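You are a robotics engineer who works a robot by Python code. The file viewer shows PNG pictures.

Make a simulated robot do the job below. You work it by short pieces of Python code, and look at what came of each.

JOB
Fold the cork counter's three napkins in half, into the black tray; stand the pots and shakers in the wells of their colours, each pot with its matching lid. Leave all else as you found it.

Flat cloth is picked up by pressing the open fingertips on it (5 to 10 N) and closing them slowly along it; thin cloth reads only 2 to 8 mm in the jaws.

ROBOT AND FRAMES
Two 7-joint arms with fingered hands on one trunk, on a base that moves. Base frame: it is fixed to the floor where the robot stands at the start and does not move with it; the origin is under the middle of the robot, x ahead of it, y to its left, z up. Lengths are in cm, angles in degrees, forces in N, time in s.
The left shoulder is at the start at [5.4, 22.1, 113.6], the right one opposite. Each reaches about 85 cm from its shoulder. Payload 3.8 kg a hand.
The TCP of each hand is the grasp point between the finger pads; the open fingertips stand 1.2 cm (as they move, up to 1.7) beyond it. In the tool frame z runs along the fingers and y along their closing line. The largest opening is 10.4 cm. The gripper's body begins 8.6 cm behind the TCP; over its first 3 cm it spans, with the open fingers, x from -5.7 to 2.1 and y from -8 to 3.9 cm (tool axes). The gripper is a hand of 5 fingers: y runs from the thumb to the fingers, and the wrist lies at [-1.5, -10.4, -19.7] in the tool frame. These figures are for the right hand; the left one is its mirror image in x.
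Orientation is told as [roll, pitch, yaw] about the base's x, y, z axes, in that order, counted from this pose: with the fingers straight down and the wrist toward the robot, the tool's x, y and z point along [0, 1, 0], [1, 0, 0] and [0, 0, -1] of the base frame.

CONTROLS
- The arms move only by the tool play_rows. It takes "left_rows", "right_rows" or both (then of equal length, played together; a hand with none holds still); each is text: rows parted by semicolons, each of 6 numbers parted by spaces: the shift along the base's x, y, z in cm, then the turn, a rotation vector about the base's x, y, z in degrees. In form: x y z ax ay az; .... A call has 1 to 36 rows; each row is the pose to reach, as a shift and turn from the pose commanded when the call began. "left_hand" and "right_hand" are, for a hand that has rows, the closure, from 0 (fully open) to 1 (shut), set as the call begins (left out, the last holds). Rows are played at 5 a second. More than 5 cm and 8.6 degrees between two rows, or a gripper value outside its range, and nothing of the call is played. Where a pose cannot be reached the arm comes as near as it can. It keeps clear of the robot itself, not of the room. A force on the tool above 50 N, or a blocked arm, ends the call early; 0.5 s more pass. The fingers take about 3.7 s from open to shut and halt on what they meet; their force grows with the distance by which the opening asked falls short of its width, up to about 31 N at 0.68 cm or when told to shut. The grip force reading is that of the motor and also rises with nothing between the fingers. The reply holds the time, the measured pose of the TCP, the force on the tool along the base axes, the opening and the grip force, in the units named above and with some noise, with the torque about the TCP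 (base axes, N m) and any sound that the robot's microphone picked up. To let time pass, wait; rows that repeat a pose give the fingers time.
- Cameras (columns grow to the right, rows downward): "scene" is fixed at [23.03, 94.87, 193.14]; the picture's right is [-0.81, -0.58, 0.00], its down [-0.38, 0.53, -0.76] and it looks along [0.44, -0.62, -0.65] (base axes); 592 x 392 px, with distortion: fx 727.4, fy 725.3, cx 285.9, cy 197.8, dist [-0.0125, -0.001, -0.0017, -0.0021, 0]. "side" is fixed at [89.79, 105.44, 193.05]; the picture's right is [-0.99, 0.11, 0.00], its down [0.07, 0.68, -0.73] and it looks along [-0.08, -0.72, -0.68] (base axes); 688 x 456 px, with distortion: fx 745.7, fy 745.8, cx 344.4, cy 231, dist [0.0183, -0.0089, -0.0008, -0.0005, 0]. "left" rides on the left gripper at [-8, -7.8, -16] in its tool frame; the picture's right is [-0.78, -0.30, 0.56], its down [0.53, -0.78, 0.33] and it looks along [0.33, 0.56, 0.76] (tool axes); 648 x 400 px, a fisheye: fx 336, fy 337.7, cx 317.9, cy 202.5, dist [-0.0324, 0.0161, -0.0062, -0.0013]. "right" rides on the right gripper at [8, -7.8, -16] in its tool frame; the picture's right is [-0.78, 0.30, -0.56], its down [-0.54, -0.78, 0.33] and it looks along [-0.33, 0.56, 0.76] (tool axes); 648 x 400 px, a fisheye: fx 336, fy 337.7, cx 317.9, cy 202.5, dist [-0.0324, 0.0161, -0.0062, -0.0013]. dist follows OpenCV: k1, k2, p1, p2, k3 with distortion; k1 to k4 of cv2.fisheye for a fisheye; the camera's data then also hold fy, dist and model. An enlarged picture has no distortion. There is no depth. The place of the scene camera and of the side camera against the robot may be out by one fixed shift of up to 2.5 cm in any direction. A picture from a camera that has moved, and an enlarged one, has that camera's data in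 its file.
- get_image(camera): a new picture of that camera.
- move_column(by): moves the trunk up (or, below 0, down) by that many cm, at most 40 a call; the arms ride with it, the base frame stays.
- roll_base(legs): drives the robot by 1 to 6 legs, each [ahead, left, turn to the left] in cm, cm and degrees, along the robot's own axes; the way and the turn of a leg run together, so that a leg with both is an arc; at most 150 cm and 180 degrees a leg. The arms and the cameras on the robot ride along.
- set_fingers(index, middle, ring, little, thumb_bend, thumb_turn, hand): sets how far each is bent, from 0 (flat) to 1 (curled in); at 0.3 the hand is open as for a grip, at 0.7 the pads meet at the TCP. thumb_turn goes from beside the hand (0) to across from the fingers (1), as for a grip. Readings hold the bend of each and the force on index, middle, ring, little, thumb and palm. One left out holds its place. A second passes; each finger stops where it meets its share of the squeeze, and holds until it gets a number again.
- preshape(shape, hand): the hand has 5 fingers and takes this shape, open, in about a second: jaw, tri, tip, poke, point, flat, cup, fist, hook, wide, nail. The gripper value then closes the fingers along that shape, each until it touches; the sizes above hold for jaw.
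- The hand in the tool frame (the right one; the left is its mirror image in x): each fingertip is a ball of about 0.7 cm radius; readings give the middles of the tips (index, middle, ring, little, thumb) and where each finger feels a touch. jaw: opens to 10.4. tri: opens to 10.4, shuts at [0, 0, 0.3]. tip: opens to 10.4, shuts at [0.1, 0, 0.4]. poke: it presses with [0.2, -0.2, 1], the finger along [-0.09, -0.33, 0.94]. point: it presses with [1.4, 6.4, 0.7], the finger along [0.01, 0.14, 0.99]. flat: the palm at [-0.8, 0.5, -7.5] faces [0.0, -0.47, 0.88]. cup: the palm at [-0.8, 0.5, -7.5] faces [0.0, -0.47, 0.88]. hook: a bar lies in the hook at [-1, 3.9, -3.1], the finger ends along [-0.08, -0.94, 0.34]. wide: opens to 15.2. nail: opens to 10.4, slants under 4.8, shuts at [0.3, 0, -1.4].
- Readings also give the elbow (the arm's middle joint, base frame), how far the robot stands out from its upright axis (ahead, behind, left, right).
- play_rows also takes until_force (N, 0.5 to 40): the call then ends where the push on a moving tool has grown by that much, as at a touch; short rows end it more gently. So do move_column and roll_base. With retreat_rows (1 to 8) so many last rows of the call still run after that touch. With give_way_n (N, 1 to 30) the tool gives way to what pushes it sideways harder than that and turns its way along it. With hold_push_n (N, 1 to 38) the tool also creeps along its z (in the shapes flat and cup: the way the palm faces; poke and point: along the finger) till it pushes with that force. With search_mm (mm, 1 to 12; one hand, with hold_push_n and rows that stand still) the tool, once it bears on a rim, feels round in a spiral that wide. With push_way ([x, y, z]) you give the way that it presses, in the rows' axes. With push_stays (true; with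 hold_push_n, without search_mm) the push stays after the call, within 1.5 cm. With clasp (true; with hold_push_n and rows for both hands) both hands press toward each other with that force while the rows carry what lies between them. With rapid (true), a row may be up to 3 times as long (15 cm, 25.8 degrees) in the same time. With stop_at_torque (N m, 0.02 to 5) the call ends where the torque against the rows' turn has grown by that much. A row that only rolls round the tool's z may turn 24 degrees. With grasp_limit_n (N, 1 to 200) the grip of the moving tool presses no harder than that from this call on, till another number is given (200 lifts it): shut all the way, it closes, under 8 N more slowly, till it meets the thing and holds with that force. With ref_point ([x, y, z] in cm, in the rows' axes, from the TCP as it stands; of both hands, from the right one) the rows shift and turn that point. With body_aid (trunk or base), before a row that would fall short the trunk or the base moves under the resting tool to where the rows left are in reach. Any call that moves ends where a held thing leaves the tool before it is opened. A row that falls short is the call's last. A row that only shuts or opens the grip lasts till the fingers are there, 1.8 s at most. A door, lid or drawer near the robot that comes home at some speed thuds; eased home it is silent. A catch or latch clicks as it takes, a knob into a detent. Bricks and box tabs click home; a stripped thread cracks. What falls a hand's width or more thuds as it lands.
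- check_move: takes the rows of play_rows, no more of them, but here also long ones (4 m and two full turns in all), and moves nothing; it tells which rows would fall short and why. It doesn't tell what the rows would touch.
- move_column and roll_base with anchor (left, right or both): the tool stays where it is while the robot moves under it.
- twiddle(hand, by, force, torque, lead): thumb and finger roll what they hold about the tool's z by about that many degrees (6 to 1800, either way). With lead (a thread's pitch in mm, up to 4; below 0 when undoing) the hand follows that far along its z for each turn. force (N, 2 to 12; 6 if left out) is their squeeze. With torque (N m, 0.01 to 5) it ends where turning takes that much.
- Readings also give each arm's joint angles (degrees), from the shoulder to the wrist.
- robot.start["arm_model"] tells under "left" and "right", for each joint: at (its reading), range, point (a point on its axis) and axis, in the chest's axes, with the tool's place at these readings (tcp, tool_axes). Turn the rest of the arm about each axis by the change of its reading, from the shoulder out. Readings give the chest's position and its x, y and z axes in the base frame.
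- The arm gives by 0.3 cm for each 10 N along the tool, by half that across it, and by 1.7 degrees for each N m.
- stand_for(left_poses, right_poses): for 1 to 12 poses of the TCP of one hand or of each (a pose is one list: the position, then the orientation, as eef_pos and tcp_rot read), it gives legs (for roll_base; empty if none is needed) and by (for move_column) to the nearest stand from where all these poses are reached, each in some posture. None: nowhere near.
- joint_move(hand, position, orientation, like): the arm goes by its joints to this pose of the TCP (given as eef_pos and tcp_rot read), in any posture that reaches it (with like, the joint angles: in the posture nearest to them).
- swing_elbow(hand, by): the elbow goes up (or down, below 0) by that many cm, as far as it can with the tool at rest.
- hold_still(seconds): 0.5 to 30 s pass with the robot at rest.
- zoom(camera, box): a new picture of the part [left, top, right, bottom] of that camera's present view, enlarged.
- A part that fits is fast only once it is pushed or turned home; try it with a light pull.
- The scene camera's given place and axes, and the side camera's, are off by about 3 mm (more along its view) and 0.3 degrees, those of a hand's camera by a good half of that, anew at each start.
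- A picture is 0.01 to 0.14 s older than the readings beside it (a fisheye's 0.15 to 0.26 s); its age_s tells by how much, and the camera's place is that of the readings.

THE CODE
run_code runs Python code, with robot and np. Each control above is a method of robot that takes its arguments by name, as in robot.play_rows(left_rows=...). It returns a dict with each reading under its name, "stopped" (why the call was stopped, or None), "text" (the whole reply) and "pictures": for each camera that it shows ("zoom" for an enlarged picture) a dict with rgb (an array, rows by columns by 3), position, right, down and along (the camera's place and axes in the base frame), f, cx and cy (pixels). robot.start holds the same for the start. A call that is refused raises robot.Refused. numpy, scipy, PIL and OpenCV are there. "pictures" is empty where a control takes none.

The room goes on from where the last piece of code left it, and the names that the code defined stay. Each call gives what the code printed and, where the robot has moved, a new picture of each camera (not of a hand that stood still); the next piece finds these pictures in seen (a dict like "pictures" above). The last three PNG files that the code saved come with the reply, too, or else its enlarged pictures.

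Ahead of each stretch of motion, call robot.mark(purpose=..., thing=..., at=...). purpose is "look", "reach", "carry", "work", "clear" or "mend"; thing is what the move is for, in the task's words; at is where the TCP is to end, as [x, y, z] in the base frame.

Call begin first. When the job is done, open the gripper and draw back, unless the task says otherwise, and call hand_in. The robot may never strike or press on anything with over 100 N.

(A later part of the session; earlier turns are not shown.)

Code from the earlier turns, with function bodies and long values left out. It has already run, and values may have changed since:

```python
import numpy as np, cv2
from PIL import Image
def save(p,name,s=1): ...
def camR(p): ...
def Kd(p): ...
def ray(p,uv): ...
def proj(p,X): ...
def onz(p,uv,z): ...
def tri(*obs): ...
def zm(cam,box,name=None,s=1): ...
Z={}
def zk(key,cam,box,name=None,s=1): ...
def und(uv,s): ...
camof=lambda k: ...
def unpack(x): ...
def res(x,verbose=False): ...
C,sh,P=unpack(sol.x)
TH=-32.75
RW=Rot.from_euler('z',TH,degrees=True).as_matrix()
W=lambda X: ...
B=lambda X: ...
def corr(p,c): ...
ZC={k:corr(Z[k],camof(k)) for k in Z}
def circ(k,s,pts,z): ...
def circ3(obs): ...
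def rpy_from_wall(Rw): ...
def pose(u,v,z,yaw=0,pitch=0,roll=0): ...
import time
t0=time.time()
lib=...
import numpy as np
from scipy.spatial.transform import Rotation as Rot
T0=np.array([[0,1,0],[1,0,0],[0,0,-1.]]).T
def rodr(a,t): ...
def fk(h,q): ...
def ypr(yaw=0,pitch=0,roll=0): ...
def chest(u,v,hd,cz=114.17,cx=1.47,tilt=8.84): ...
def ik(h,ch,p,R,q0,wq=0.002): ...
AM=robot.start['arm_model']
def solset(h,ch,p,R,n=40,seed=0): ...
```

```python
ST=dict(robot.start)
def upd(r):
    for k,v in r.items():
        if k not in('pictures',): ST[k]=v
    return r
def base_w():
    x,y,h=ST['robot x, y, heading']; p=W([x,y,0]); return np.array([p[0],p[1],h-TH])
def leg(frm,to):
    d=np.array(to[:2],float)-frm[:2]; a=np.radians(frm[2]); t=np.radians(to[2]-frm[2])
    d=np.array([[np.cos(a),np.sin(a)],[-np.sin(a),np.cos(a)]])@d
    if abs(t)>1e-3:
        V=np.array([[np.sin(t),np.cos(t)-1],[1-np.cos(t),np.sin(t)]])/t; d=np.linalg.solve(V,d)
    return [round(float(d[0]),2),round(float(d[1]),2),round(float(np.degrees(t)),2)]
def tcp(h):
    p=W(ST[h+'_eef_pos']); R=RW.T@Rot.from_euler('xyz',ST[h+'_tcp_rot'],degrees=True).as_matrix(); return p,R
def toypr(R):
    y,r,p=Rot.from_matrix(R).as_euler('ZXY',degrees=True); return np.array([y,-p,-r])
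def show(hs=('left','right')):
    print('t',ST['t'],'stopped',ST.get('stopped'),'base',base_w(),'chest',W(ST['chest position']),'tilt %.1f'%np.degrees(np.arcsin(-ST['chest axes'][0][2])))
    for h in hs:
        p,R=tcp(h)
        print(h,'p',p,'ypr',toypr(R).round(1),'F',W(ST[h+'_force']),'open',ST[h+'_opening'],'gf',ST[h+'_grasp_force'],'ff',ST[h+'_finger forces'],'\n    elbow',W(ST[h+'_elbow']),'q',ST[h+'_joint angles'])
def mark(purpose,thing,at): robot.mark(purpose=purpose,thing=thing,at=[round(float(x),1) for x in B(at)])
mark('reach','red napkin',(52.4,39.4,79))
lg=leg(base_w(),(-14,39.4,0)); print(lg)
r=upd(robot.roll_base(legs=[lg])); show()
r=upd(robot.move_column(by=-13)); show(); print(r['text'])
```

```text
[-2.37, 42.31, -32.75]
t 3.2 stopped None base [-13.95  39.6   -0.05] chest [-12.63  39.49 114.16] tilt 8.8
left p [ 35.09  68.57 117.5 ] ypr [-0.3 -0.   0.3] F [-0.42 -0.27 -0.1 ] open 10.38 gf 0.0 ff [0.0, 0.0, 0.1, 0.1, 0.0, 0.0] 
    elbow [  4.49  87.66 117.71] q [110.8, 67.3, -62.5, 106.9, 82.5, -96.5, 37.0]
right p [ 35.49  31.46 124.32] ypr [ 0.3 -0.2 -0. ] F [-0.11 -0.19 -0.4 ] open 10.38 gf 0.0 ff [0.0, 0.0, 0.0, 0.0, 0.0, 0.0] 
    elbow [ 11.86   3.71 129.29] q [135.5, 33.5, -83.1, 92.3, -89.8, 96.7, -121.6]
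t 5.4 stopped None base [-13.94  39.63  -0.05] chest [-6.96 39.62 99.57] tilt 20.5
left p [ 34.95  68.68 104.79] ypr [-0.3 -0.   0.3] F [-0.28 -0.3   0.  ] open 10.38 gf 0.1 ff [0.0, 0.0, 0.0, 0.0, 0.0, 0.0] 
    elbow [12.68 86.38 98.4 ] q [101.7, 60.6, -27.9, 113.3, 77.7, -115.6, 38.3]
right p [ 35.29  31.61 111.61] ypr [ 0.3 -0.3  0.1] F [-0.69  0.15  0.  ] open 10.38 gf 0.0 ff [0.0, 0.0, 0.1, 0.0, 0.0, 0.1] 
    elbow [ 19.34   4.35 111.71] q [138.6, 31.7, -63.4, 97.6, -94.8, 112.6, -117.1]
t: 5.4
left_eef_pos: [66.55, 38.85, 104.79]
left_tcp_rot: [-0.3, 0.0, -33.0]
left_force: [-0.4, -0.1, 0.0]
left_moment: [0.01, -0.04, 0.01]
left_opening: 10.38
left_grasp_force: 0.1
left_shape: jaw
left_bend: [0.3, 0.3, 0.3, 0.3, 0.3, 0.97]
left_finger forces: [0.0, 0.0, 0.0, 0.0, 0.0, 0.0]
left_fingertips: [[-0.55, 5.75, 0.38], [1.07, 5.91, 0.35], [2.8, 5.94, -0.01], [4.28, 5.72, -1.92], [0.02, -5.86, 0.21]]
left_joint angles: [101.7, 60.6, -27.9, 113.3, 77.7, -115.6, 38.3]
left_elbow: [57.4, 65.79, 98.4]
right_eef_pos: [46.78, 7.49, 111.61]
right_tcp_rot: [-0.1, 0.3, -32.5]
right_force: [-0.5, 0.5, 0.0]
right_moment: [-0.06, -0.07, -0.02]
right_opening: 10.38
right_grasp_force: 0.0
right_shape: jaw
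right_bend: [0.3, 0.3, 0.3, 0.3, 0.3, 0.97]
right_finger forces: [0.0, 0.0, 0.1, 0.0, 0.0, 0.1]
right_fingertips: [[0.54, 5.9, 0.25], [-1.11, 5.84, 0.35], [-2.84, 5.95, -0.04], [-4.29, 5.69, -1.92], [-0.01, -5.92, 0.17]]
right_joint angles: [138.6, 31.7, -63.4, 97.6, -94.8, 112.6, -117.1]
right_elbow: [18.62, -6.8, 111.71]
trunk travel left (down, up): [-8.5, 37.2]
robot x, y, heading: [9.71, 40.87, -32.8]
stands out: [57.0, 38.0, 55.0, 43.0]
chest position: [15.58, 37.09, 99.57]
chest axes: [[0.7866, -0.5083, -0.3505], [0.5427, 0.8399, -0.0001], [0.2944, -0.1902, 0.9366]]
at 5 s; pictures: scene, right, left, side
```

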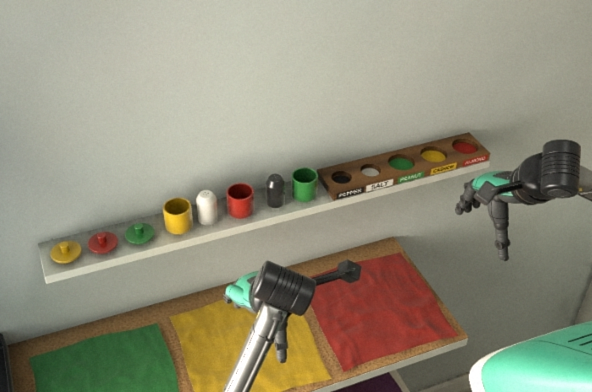

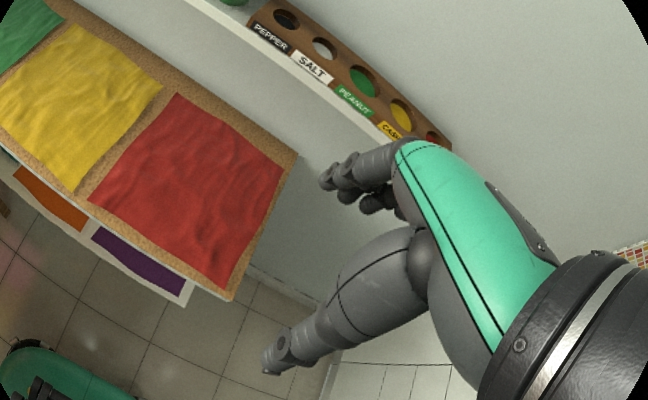

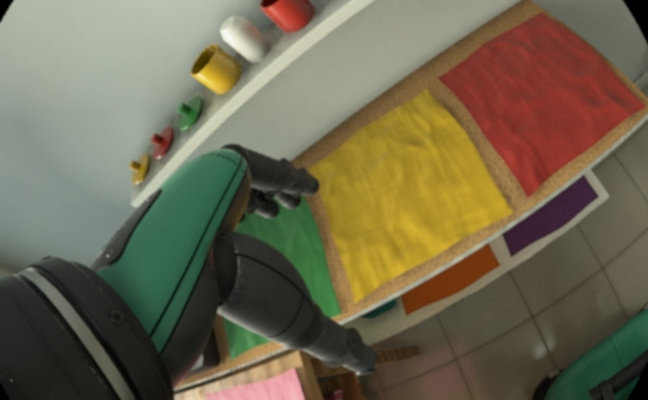

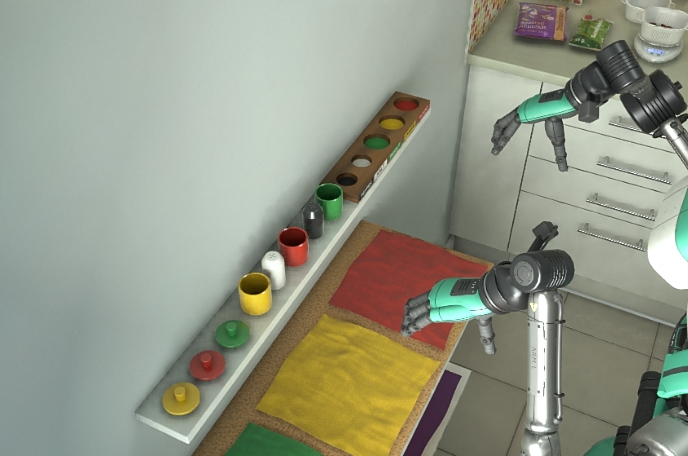

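```python
from scipy.interpolate import PchipInterpolator
def plan(wps,n=None,vmax=4.2,wmax=7.5,ease=True):
    """wps: dict hand-> list of (p,R) incl. start, same count. returns dict hand-> list of (p,R) rows"""
    hs=list(wps); m=len(wps[hs[0]])
    seg=[max(max(np.linalg.norm(np.array(wps[h][i+1][0])-np.array(wps[h][i][0]))/vmax,np.degrees(Rot.from_matrix(wps[h][i+1][1]@wps[h][i][1].T).magnitude())/wmax) for h in hs)+1e-3 for i in range(m-1)]
    s=np.r_[0,np.cumsum(seg)]
    F={}
    for h in hs:
        R0=wps[h][0][1]
        Y=np.array([np.r_[p,Rot.from_matrix(R@R0.T).as_rotvec()] for p,R in wps[h]])
        F[h]=(PchipInterpolator(s,Y),R0)
    N=n or max(1,int(np.ceil(s[-1]))+(2 if ease and s[-1]>1.5 else 0))
    while True:
        if ease and N>=4:
            w=np.ones(N); w[0]=w[-1]=0.45
            if N>=8: w[1]=w[-2]=0.8
        else: w=np.ones(N)
        t=np.cumsum(w)/w.sum()*s[-1]
        out={h:[(y[:3],Rot.from_rotvec(y[3:]).as_matrix()@F[h][1]) for y in F[h][0](t)] for h in hs}
        ok=True
        for h in hs:
            L=[wps[h][0]]+out[h]
            for a,b in zip(L[:-1],L[1:]):
                if np.linalg.norm(b[0]-np.array(a[0]))>min(4.9,vmax*1.15) or np.degrees(Rot.from_matrix(b[1]@a[1].T).magnitude())>8.4: ok=False
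        if ok: return out
        N+=1
def rows_txt(start,L):
    p0,R0=start
    return '; '.join('%.3f %.3f %.3f %.3f %.3f %.3f'%(*B(np.array(p)-p0),*B(np.degrees(Rot.from_matrix(R@R0.T).as_rotvec()))) for p,R in L)
CMD={}
def cur(h): return CMD[h] if h in CMD else tcp(h)
LAST={}
def go(check=False,n=None,vmax=4.2,ease=True,hold=0,lh=None,rh=None,left=None,right=None,**kw):
    wps={h:[cur(h)]+[(np.array(p,float),R) for p,R in w] for h,w in(('left',left),('right',right)) if w is not None}
    out=plan(wps,n,vmax,ease=ease)
    for h in out: out[h]+= [out[h][-1]]*hold
    args={h+'_rows':rows_txt(wps[h][0],out[h]) for h in out}
    LAST.clear(); LAST.update(out)
    if check:
        print(len(out[list(out)[0]]),'rows;',robot.check_move(**args)['text']); return out
    if lh is not None: args['left_hand']=lh
    if rh is not None: args['right_hand']=rh
    r=upd(robot.play_rows(**args,**kw))
    for h in out:
        if r['stopped'] or 'hold_push_n' in kw or 'give_way_n' in kw or 'body_aid' in kw or np.linalg.norm(tcp(h)[0]-out[h][-1][0])>0.8: CMD.pop(h,None)
        else: CMD[h]=out[h][-1]
    return r
def drive(*tos,**kw):
    b=base_w(); legs=[]
    for t in tos: legs.append(leg(b,t)); b=np.array(t,float)
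    r=upd(robot.roll_base(legs=legs,**kw)); CMD.clear(); return r
def extra(r):
    keys=('t:','left_','right_','trunk travel','robot x','stands out','chest ')
    for l in r['text'].split('\n'):
        if not l.startswith(keys): print('  >>',l)
RL=ypr(-14,1,4); RR=ypr(1,1,-4)
_=go(check=True,left=[((52.5,48.4,82.5),RL)],right=[((52.26,30.4,82.5),RR)])
_=go(check=True,left=[((52.5,47.4,79.5),RL)],right=[((52.26,31.4,79.5),RR)])
_=go(check=True,left=[((52.5,45.4,79.5),RL)],right=[((52.26,33.4,79.5),RR)])
```

```text
11 rows; every row is in reach
left fingertips at the last pose, as now bent (base frame): [[74.0, 7.6, 82.1], [75.3, 8.7, 81.9], [76.6, 9.8, 82.1], [77.5, 11.1, 83.9], [66.4, 16.5, 81.9]]
right fingertips at the last pose, as now bent (base frame): [[65.8, -5.4, 82.1], [65.0, -6.9, 81.9], [64.1, -8.3, 82.2], [63.0, -9.6, 83.9], [55.5, 0.3, 81.9]]
11 rows; every row is in reach
left fingertips at the last pose, as now bent (base frame): [[73.4, 6.7, 79.1], [74.7, 7.8, 78.9], [76.0, 8.9, 79.1], [77.0, 10.3, 80.9], [65.8, 15.7, 78.9]]
right fingertips at the last pose, as now bent (base frame): [[66.3, -4.5, 79.1], [65.5, -6.0, 78.9], [64.6, -7.5, 79.2], [63.5, -8.7, 80.9], [56.0, 1.1, 78.9]]
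12 rows; every row is in reach
left fingertips at the last pose, as now bent (base frame): [[72.3, 5.1, 79.1], [73.6, 6.2, 78.9], [74.9, 7.3, 79.1], [75.9, 8.6, 80.9], [64.7, 14.0, 78.9]]
right fingertips at the last pose, as now bent (base frame): [[67.4, -2.8, 79.1], [66.6, -4.3, 78.9], [65.7, -5.8, 79.2], [64.6, -7.1, 80.9], [57.1, 2.8, 78.9]]
at 5 s; pictures: scene, side
```

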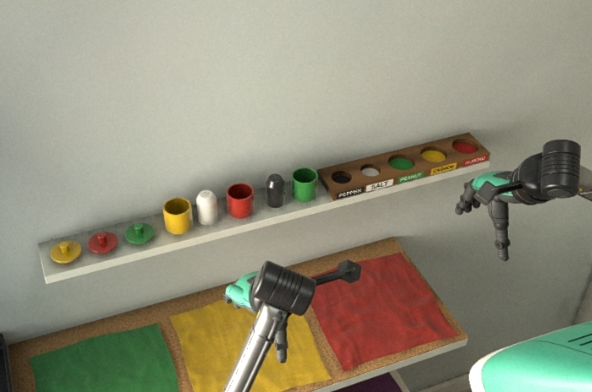

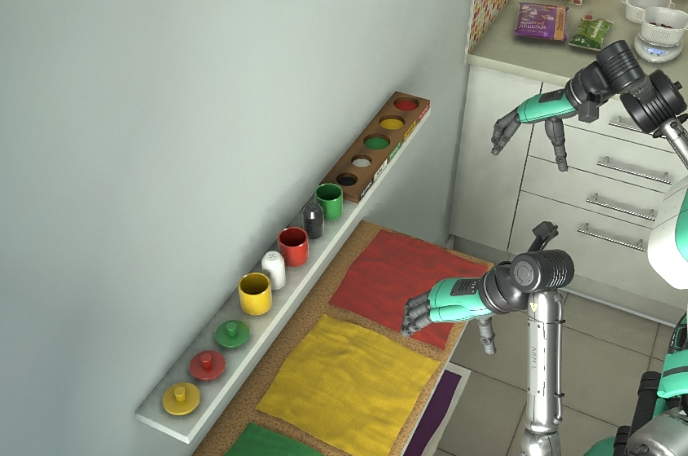

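```python
def campos(h,p,R): return np.array(p)+R@T0@np.array([-8 if h=='left' else 8,-7.8,-16])
pl,pr=(52.5,48.4,81.5),(52.26,30.4,81.5)
print(campos('left',pl,RL),campos('right',pr,RR))
mark('reach','red napkin',(52.4,39.4,79.3))
r=go(left=[((49.5,50.5,90),RL),(pl,RL)],right=[((49.5,30.4,91),RR),(pr,RR)],lh=0.40,rh=0.40); show(); extra(r)
print(ST['left_fingertips'],ST['right_fingertips'],ST['left_bend'])
```

```text
[43.   43.68 97.88] [44.06 37.13 97.88]
t 8.2 stopped None base [-13.96  39.63  -0.05] chest [-6.96 39.61 99.69] tilt 20.4
left p [52.65 48.42 81.21] ypr [-14.1   1.    3.9] F [-0.61 -0.16  0.2 ] open 6.21 gf 0.1 ff [0.0, 0.0, 0.0, 0.0, 0.0, 0.0] 
    elbow [21.04 76.54 91.01] q [90.3, 35.5, -59.9, 93.8, 54.1, -75.7, 38.0]
right p [52.42 30.39 81.22] ypr [ 0.9  0.9 -3.8] F [-0.22  0.34  0.5 ] open 6.23 gf 0.0 ff [0.1, 0.0, 0.0, 0.0, 0.0, 0.1] 
    elbow [21.34  1.59 98.3 ] q [109.8, 38.5, -85.5, 95.6, -120.7, 70.8, -118.4]
  >> left joints allow a turn about the tool's z of: [100.0, -120.0]
  >> right joints allow a turn about the tool's z of: [110.0, -30.0]
[[-0.58, 3.89, 0.38], [1.13, 3.91, 0.43], [2.71, 3.95, -0.09], [4.22, 4.1, -1.24], [-0.05, -3.83, 0.25]] [[0.58, 3.76, 0.48], [-1.1, 3.83, 0.36], [-2.69, 4.0, 0.0], [-4.2, 4.11, -1.17], [-0.01, -3.91, 0.34]] [0.46, 0.46, 0.46, 0.46, 0.46, 1.0]
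at 8 s; pictures: scene, right, left, side
```

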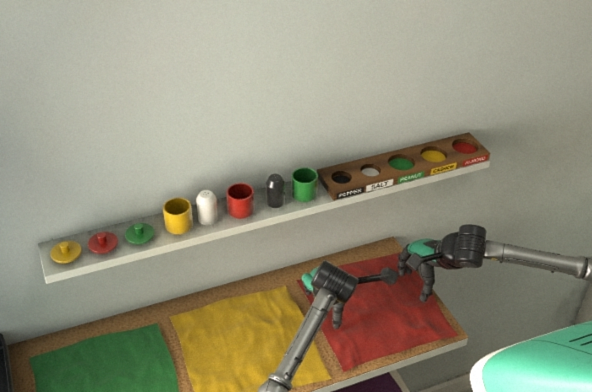

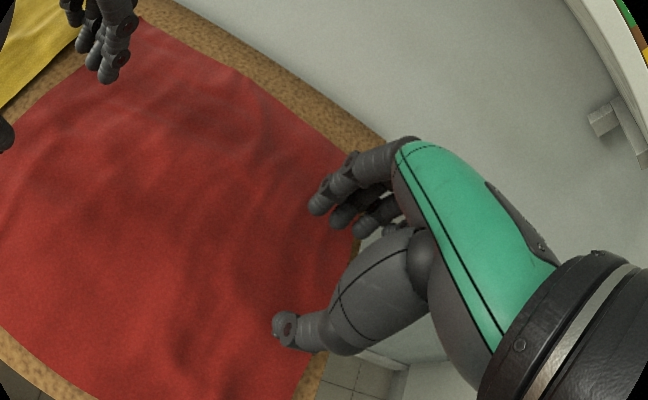

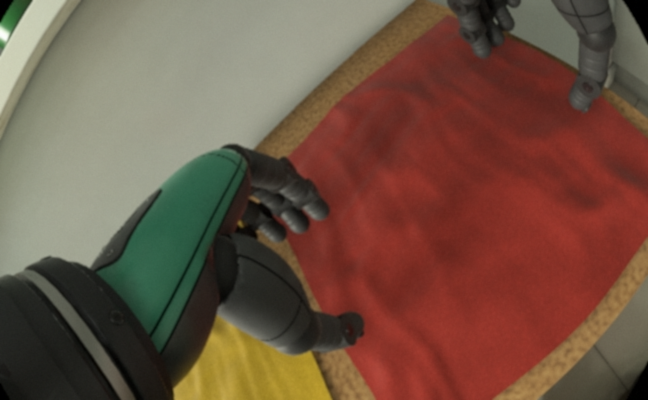

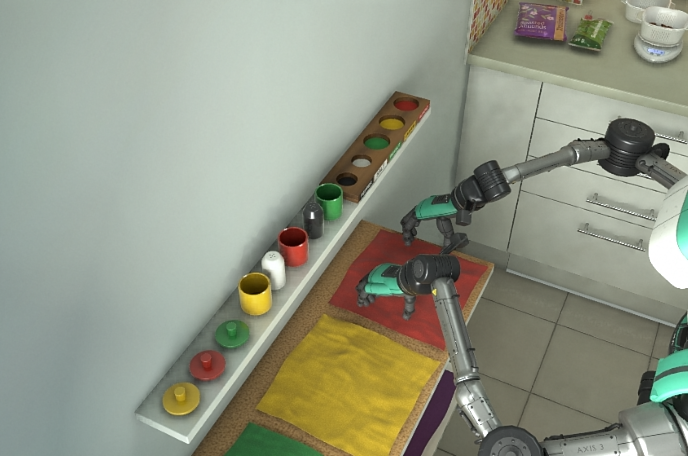

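```python
def tips(h):
    p,R=tcp(h); return p+np.array(ST[h+'_fingertips'])@(R@T0).T
# hand-camera mount correction, kept in the tool frame
HC={}
for h in('left','right'):
    Rt=Rot.from_euler('xyz',robot.start[h+'_tcp_rot'],degrees=True).as_matrix()
    HC[h]=(Rt.T@C[h][0]*0,Rt.T@C[h][1])
def cc(p,c):
    if c in('scene','side'): return corr(p,c)
    Rt=Rot.from_euler('xyz',ST[c+'_tcp_rot'],degrees=True).as_matrix()
    q=dict(p); Rr=Rot.from_rotvec(np.radians(Rt@HC[c][1]))
    q['position']=W(np.array(p['position'])+Rt@HC[c][0])
    for a in('right','down','along'): q[a]=W(Rr.apply(np.array(p[a])))
    return q
def pic(c): return cc(robot.get_image(camera=c)['pictures'][c],c)
def zat(c,X,half,name=None,s=1.5,pts=None,lines=None):
    "enlarged picture round the wall-frame point X, half = half size in cm"
    p=pic(c); uv=proj(p,X); d=np.linalg.norm(np.array(X)-p['position']); hp=half/d*p['f']
    H,Wd=p['rgb'].shape[:2]; ar=Wd/H if c in('scene','side') else 1
    box=[max(0,uv[0]-hp*ar),max(0,uv[1]-hp),min(Wd,uv[0]+hp*ar),min(H,uv[1]+hp)]
    z=cc(zm(c,[float(round(b)) for b in box]),c)
    if name: draw(z,name,s,pts,lines)
    return z
def draw(z,name,s=1.5,pts=None,lines=None):
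    im=cv2.resize(np.asarray(z['rgb']).astype(np.uint8),None,fx=s,fy=s,interpolation=cv2.INTER_CUBIC)
    f=lambda X:np.round(((proj(z,X).reshape(-1,2)+0.5)*s-0.5)*8).astype(np.int32)
    if pts is not None:
        for q in f(pts): cv2.circle(im,tuple(map(int,q)),20,(0,255,255),-1,cv2.LINE_AA,3)
    for L in (lines or []): cv2.polylines(im,[f(L)],False,(0,255,255),1,cv2.LINE_AA,3)
    Image.fromarray(im).save(name)
def topview(p,z,u0,u1,v0,v1,ppc=20,name=None,grid=5):
    us=np.arange(u1,u0,-1/ppc); vs=np.arange(v1,v0,-1/ppc); V,U=np.meshgrid(vs,us)
    X=np.c_[U.ravel(),V.ravel(),np.full(U.size,z)]
    c=(X-p['position'])@camR(p).T
    if p.get('model')=='fisheye': uv=proj(p,X)
    else:
        x=c[:,0]/c[:,2];y=c[:,1]/c[:,2]
        if p.get('model')=='radial':
            k=p['dist'];r2=x*x+y*y;g=1+k[0]*r2+k[1]*r2**2
            x,y=x*g+2*k[2]*x*y+k[3]*(r2+2*x*x),y*g+k[2]*(r2+2*y*y)+2*k[3]*x*y
        uv=np.c_[p['f']*x+p['cx'],p.get('fy',p['f'])*y+p['cy']]; uv[c[:,2]<0]=-10
    im=cv2.remap(np.asarray(p['rgb']).astype(np.uint8),uv[:,0].reshape(U.shape).astype(np.float32),uv[:,1].reshape(U.shape).astype(np.float32),cv2.INTER_CUBIC)
    if grid:
        for u in np.arange(np.ceil(u0/grid)*grid,u1,grid):
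            y=int((u1-u)*ppc); im[min(y,len(im)-1),::4]=(255,255,255); cv2.putText(im,'%g'%u,(2,y-2),0,0.4,(255,255,255),1)
        for v in np.arange(np.ceil(v0/grid)*grid,v1,grid):
            x=int((v1-v)*ppc); im[::4,min(x,im.shape[1]-1)]=(255,255,255); cv2.putText(im,'%g'%v,(x+2,12),0,0.4,(255,255,255),1)
    if name: Image.fromarray(im).save(name)
    return im
TP=np.r_[tips('left'),tips('right')]; print(TP)
zat('scene',(52,39,82),14,'a.png',2,pts=TP)
zat('side',(52,39,84),15,'b.png',2,pts=TP)
Image.fromarray(np.hstack([topview(pic(h),78.3,36,70,23,57,18) for h in('left','right')])).save('c.png')
```

```text
[[56.28 46.88 80.94]
 [56.71 48.53 80.77]
 [57.14 50.09 81.18]
 [57.65 51.59 82.23]
 [48.92 49.28 80.9 ]
 [56.18 31.06 80.84]
 [56.27 29.37 80.85]
 [56.46 27.77 81.1 ]
 [56.58 26.18 82.17]
 [48.52 30.34 80.82]]
at 8 s; pictures: a.png, b.png, c.png
```

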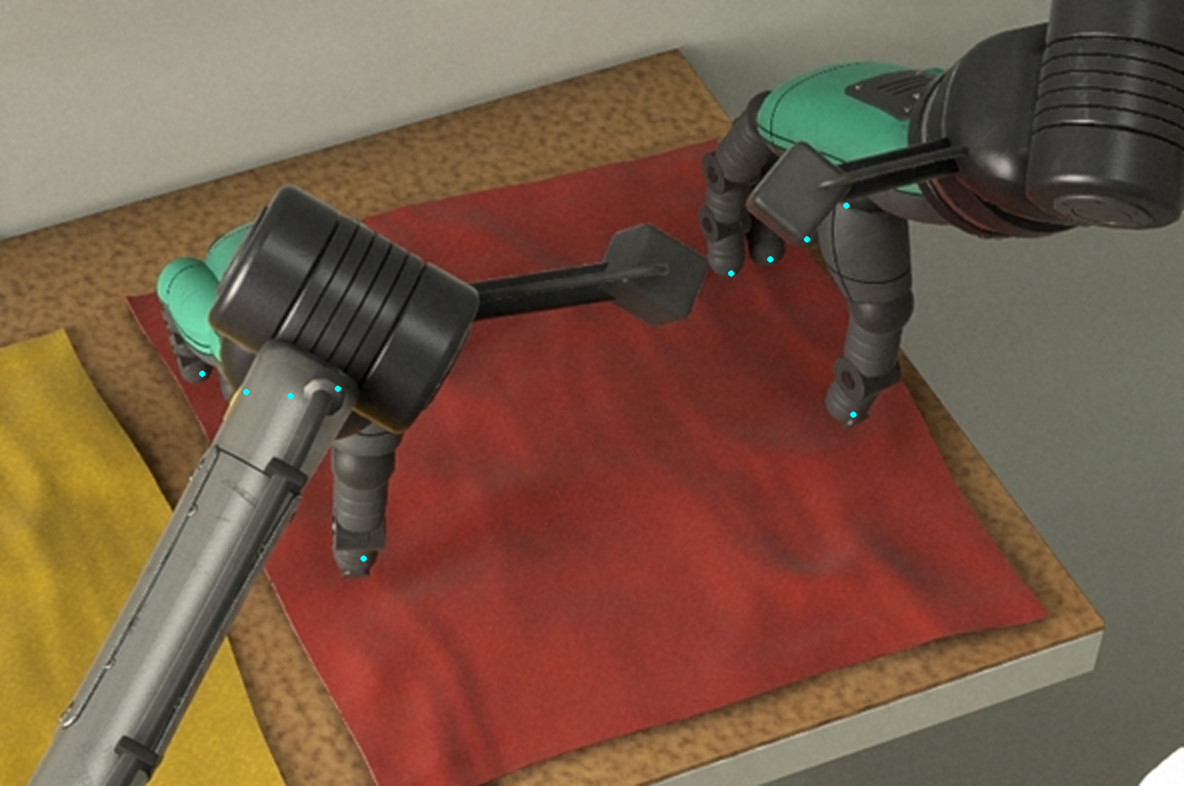

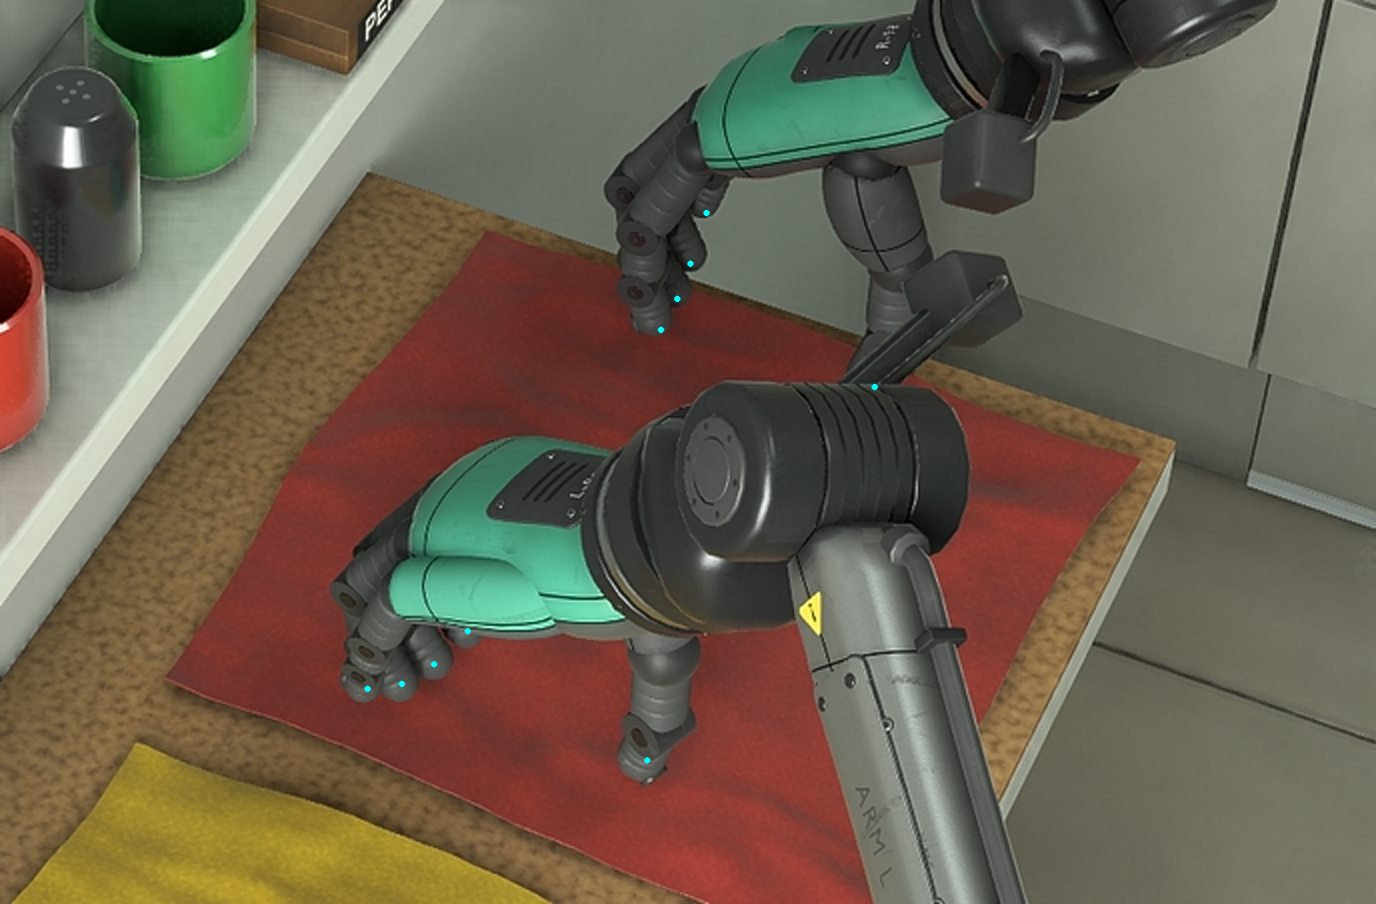

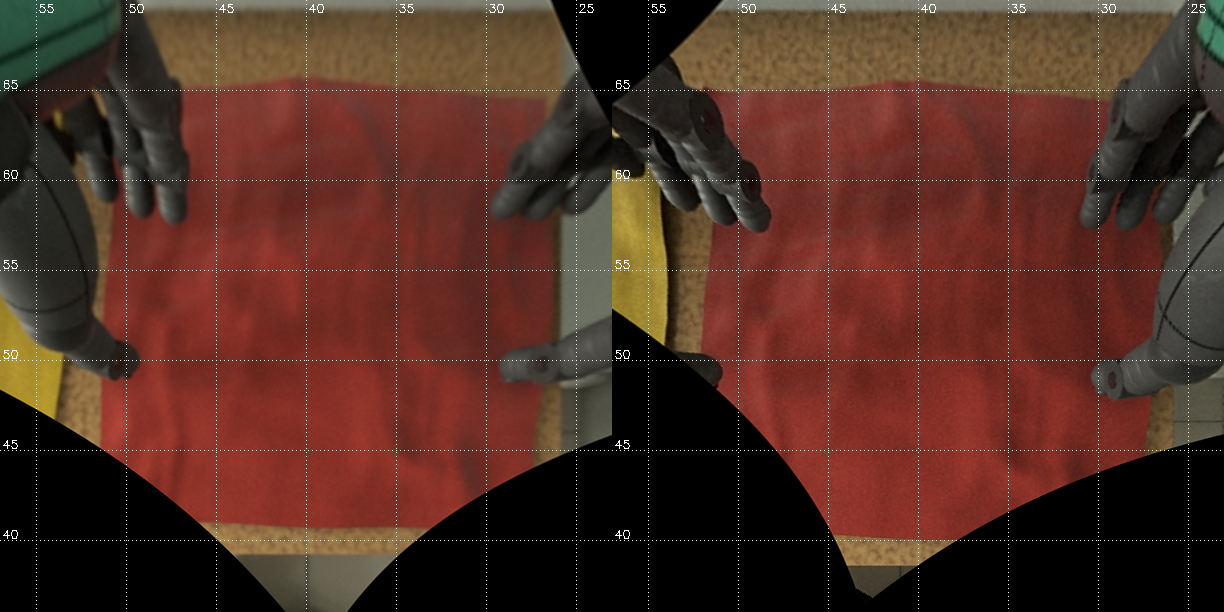

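```python
mark('reach','red napkin',(52.5,39.4,79.2))
pl,pr=np.array([52.75,48.3,79.9]),np.array([52.3,30.5,79.9])
r=go(left=[(pl,RL)],right=[(pr,RR)],n=2,hold=5,hold_push_n=7); show(); extra(r)
print(tips('left'),tips('right'))
```

```text
t 9.9 stopped None base [-13.95  39.62  -0.05] chest [-7.05 39.6  99.71] tilt 20.4
left p [52.89 48.28 78.83] ypr [-14.1   0.9   3.9] F [0.84 0.54 7.3 ] open 6.21 gf 0.0 ff [0.0, 0.0, 0.1, 0.0, 0.0, 0.0] 
    elbow [20.84 76.3  90.  ] q [88.1, 35.1, -60.7, 92.7, 52.4, -73.3, 37.8]
right p [52.49 30.56 78.81] ypr [ 0.9  1.  -4. ] F [ 0.27 -0.42  7.7 ] open 6.18 gf 0.1 ff [0.0, 0.1, 0.1, 0.0, 0.1, 0.1] 
    elbow [21.5   1.72 97.3 ] q [107.5, 38.1, -86.6, 95.2, -123.0, 68.6, -117.3]
  >> left joints allow a turn about the tool's z of: [100.0, -120.0]
  >> right joints allow a turn about the tool's z of: [110.0, -30.0]
[[56.52 46.74 78.55]
 [56.89 48.44 78.54]
 [57.38 49.95 78.8 ]
 [57.9  51.45 79.84]
 [49.08 49.3  78.48]] [[56.25 31.22 78.44]
 [56.35 29.54 78.44]
 [56.54 27.93 78.69]
 [56.65 26.35 79.76]
 [48.59 30.51 78.4 ]]
at 10 s; pictures: scene, right, left, side
```

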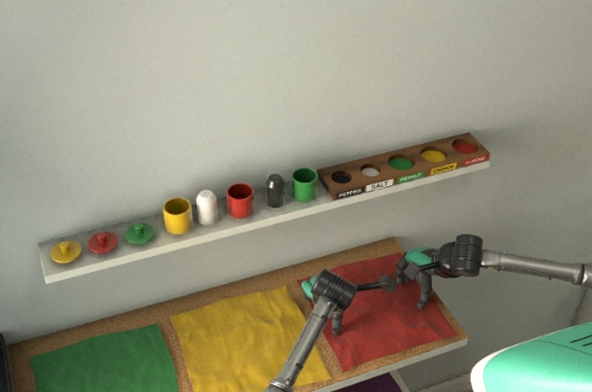

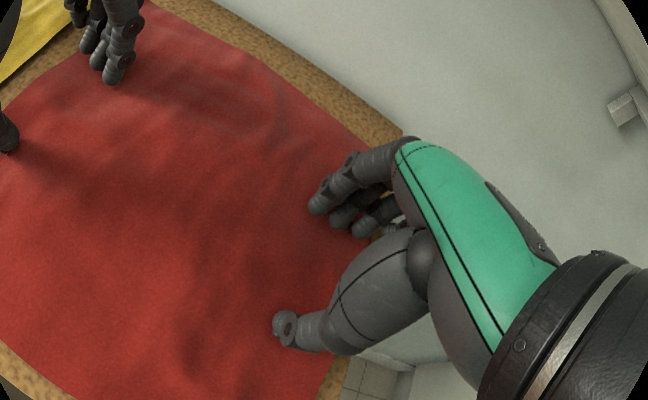

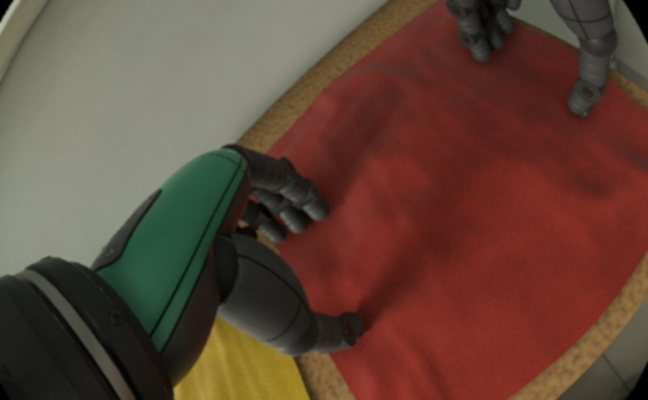

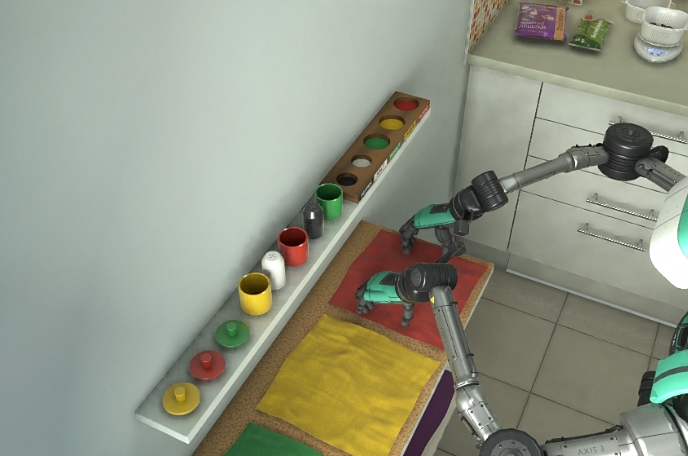

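```python
def still(hs,n,**kw):
    args={h+'_rows':'; '.join(['0 0 0 0 0 0']*n) for h in hs}
    r=upd(robot.play_rows(**args,**kw))
    if 'hold_push_n' in kw:
        for h in hs: CMD.pop(h,None)
    return r
mark('work','red napkin',(52.6,39.4,78.8))
r=still(('left','right'),12,left_hand=1,right_hand=1,hold_push_n=7); show(); extra(r)
print(ST['left_fingertips'],ST['right_fingertips'])
zat('scene',(52,39,80),13,'a.png',2); zat('side',(52,39,80),14,'b.png',1.7)
```

```text
t 13.4 stopped stopped in row 1 (right hand): the held thing left the tool; the commanded pose is now the measured one base [-13.96  39.63  -0.05] chest [-6.98 39.63 99.68] tilt 20.4
left p [52.96 48.15 78.67] ypr [-14.3   1.4   3.7] F [-0.23 -0.38  0.  ] open 0.64 gf 30.9 ff [0.0, 0.0, 0.0, 0.0, 0.1, 0.1] 
    elbow [20.77 76.38 89.89] q [87.8, 35.2, -60.7, 93.2, 51.8, -72.9, 38.0]
right p [52.62 30.55 78.8 ] ypr [ 1.   1.3 -3.9] F [ 0.97 -0.21  4.  ] open 0.41 gf 0.1 ff [0.0, 0.0, 0.1, 0.0, 0.0, 0.0] 
    elbow [21.43  1.64 97.29] q [107.6, 38.3, -86.6, 95.5, -123.3, 68.5, -117.1]
  >> left joints allow a turn about the tool's z of: [100.0, -120.0]
  >> right joints allow a turn about the tool's z of: [110.0, -30.0]
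  >> stopped in row 1 (right hand): the held thing left the tool; the commanded pose is now the measured one
[[-0.55, -1.02, -0.06], [1.1, 1.22, 0.15], [2.72, -0.01, -0.08], [4.29, 0.16, -1.22], [0.42, 0.08, -0.39]] [[0.62, 0.01, 0.31], [-1.05, 1.63, 0.33], [-2.76, 0.76, 0.02], [-4.27, 0.32, -1.21], [-0.32, -0.95, 0.24]]
at 13 s; pictures: scene, right, left, side, a.png, b.png
```

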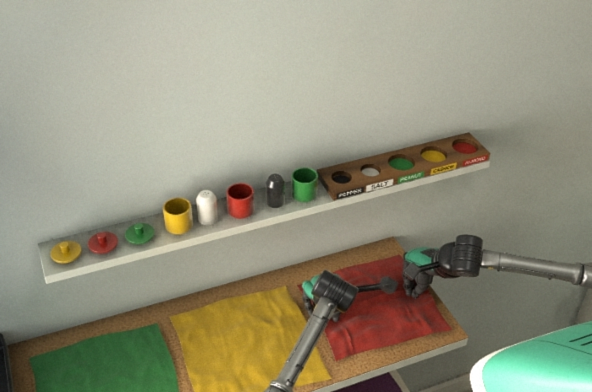

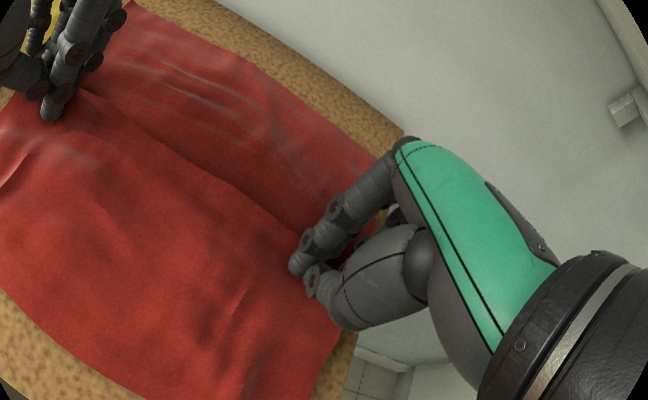

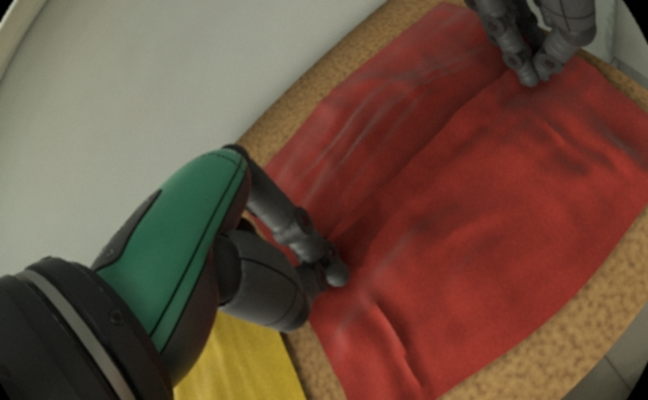

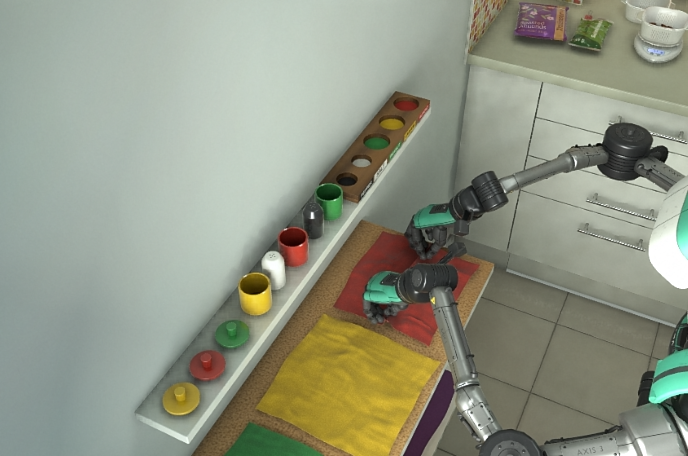

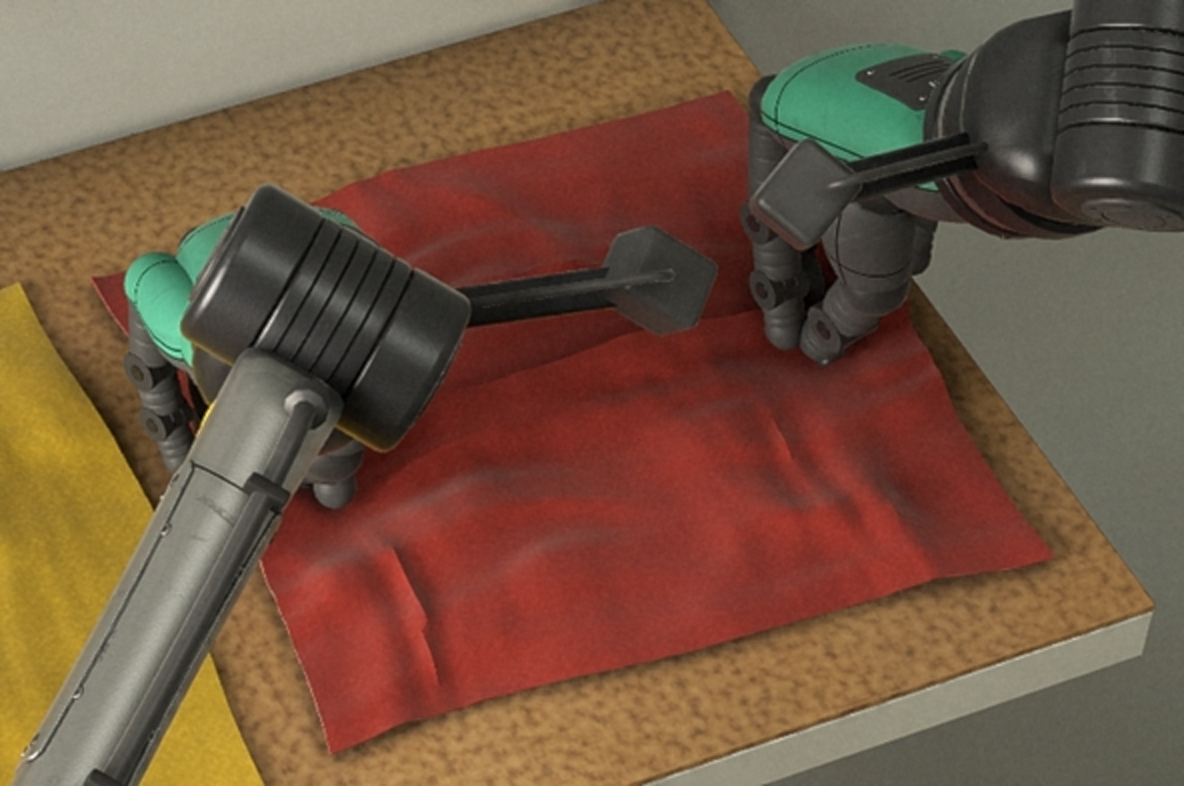

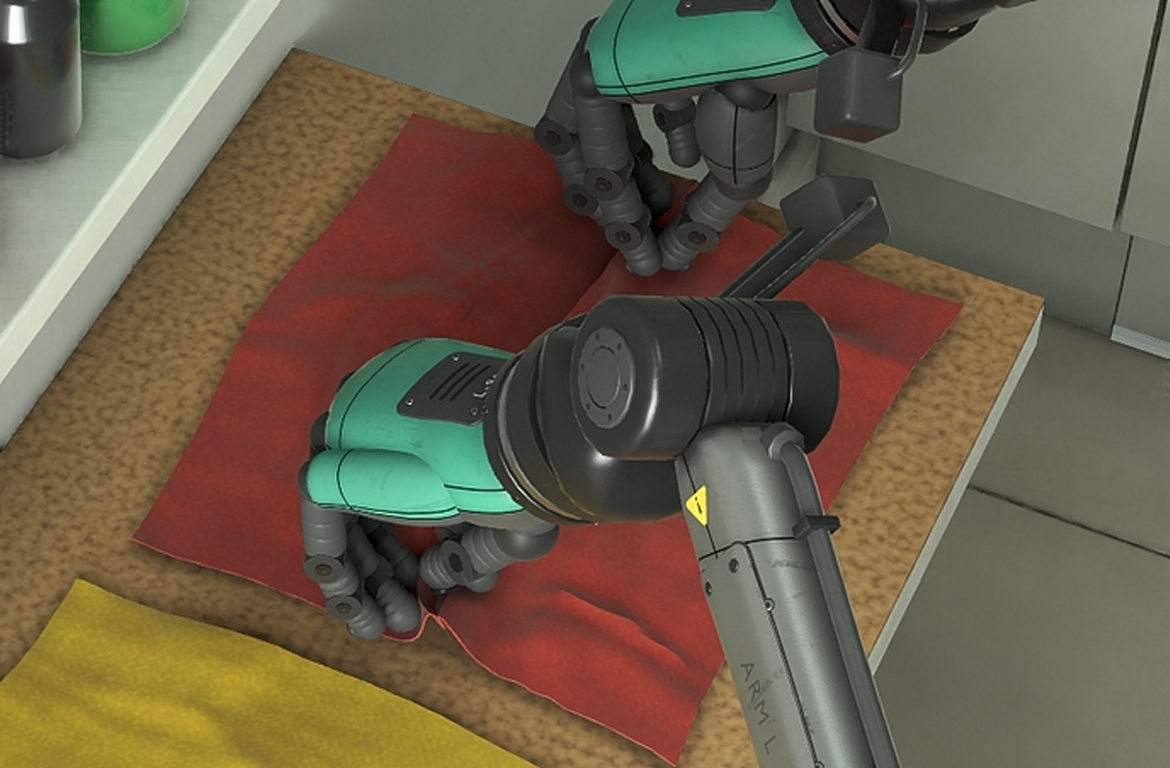

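```python
print(r['text'])
zat('right',(52.6,30.5,79),5,'a.png',1.4); zat('left',(52.9,48.2,79),5,'b.png',1.4)
zat('side',(52.9,50,79),5,'c.png',1.7)
```

```text
t: 13.4
left_eef_pos: [70.59, 11.85, 78.67]
left_tcp_rot: [-3.7, -1.4, -47.0]
left_force: [-0.4, -0.2, 0.0]
left_moment: [0.01, -0.06, 0.03]
left_opening: 0.64
left_grasp_force: 30.9
left_shape: jaw
left_bend: [0.74, 0.68, 0.72, 0.72, 0.66, 1.0]
left_finger forces: [0.0, 0.0, 0.0, 0.0, 0.1, 0.1]
left_fingertips: [[-0.55, -1.02, -0.06], [1.1, 1.22, 0.15], [2.72, -0.01, -0.08], [4.29, 0.16, -1.22], [0.42, 0.08, -0.39]]
left_joint angles: [87.8, 35.2, -60.7, 93.2, 51.8, -72.9, 38.0]
left_elbow: [58.79, 53.0, 89.89]
right_eef_pos: [60.78, -2.77, 78.8]
right_tcp_rot: [3.9, -1.3, -31.8]
right_force: [0.7, -0.7, 4.0]
right_moment: [-0.1, 0.02, -0.01]
right_opening: 0.41
right_grasp_force: 0.1
right_shape: jaw
right_bend: [0.72, 0.64, 0.69, 0.71, 0.69, 1.0]
right_finger forces: [0.0, 0.0, 0.1, 0.0, 0.0, 0.0]
right_fingertips: [[0.62, 0.01, 0.31], [-1.05, 1.63, 0.33], [-2.76, 0.76, 0.02], [-4.27, 0.32, -1.21], [-0.32, -0.95, 0.24]]
right_joint angles: [107.6, 38.3, -86.6, 95.5, -123.3, 68.5, -117.1]
right_elbow: [18.91, -10.21, 97.29]
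left joints allow a turn about the tool's z of: [100.0, -120.0]
right joints allow a turn about the tool's z of: [110.0, -30.0]
trunk travel left (down, up): [-8.6, 37.1]
robot x, y, heading: [9.7, 40.88, -32.8]
stands out: [73.0, 38.0, 45.0, 45.0]
chest position: [15.57, 37.11, 99.68]
chest axes: [[0.7871, -0.5085, -0.3493], [0.5427, 0.8399, 0.0], [0.2934, -0.1895, 0.937]]
stopped in row 1 (right hand): the held thing left the tool; the commanded pose is now the measured one
at 13 s; pictures: a.png, b.png, c.png
```

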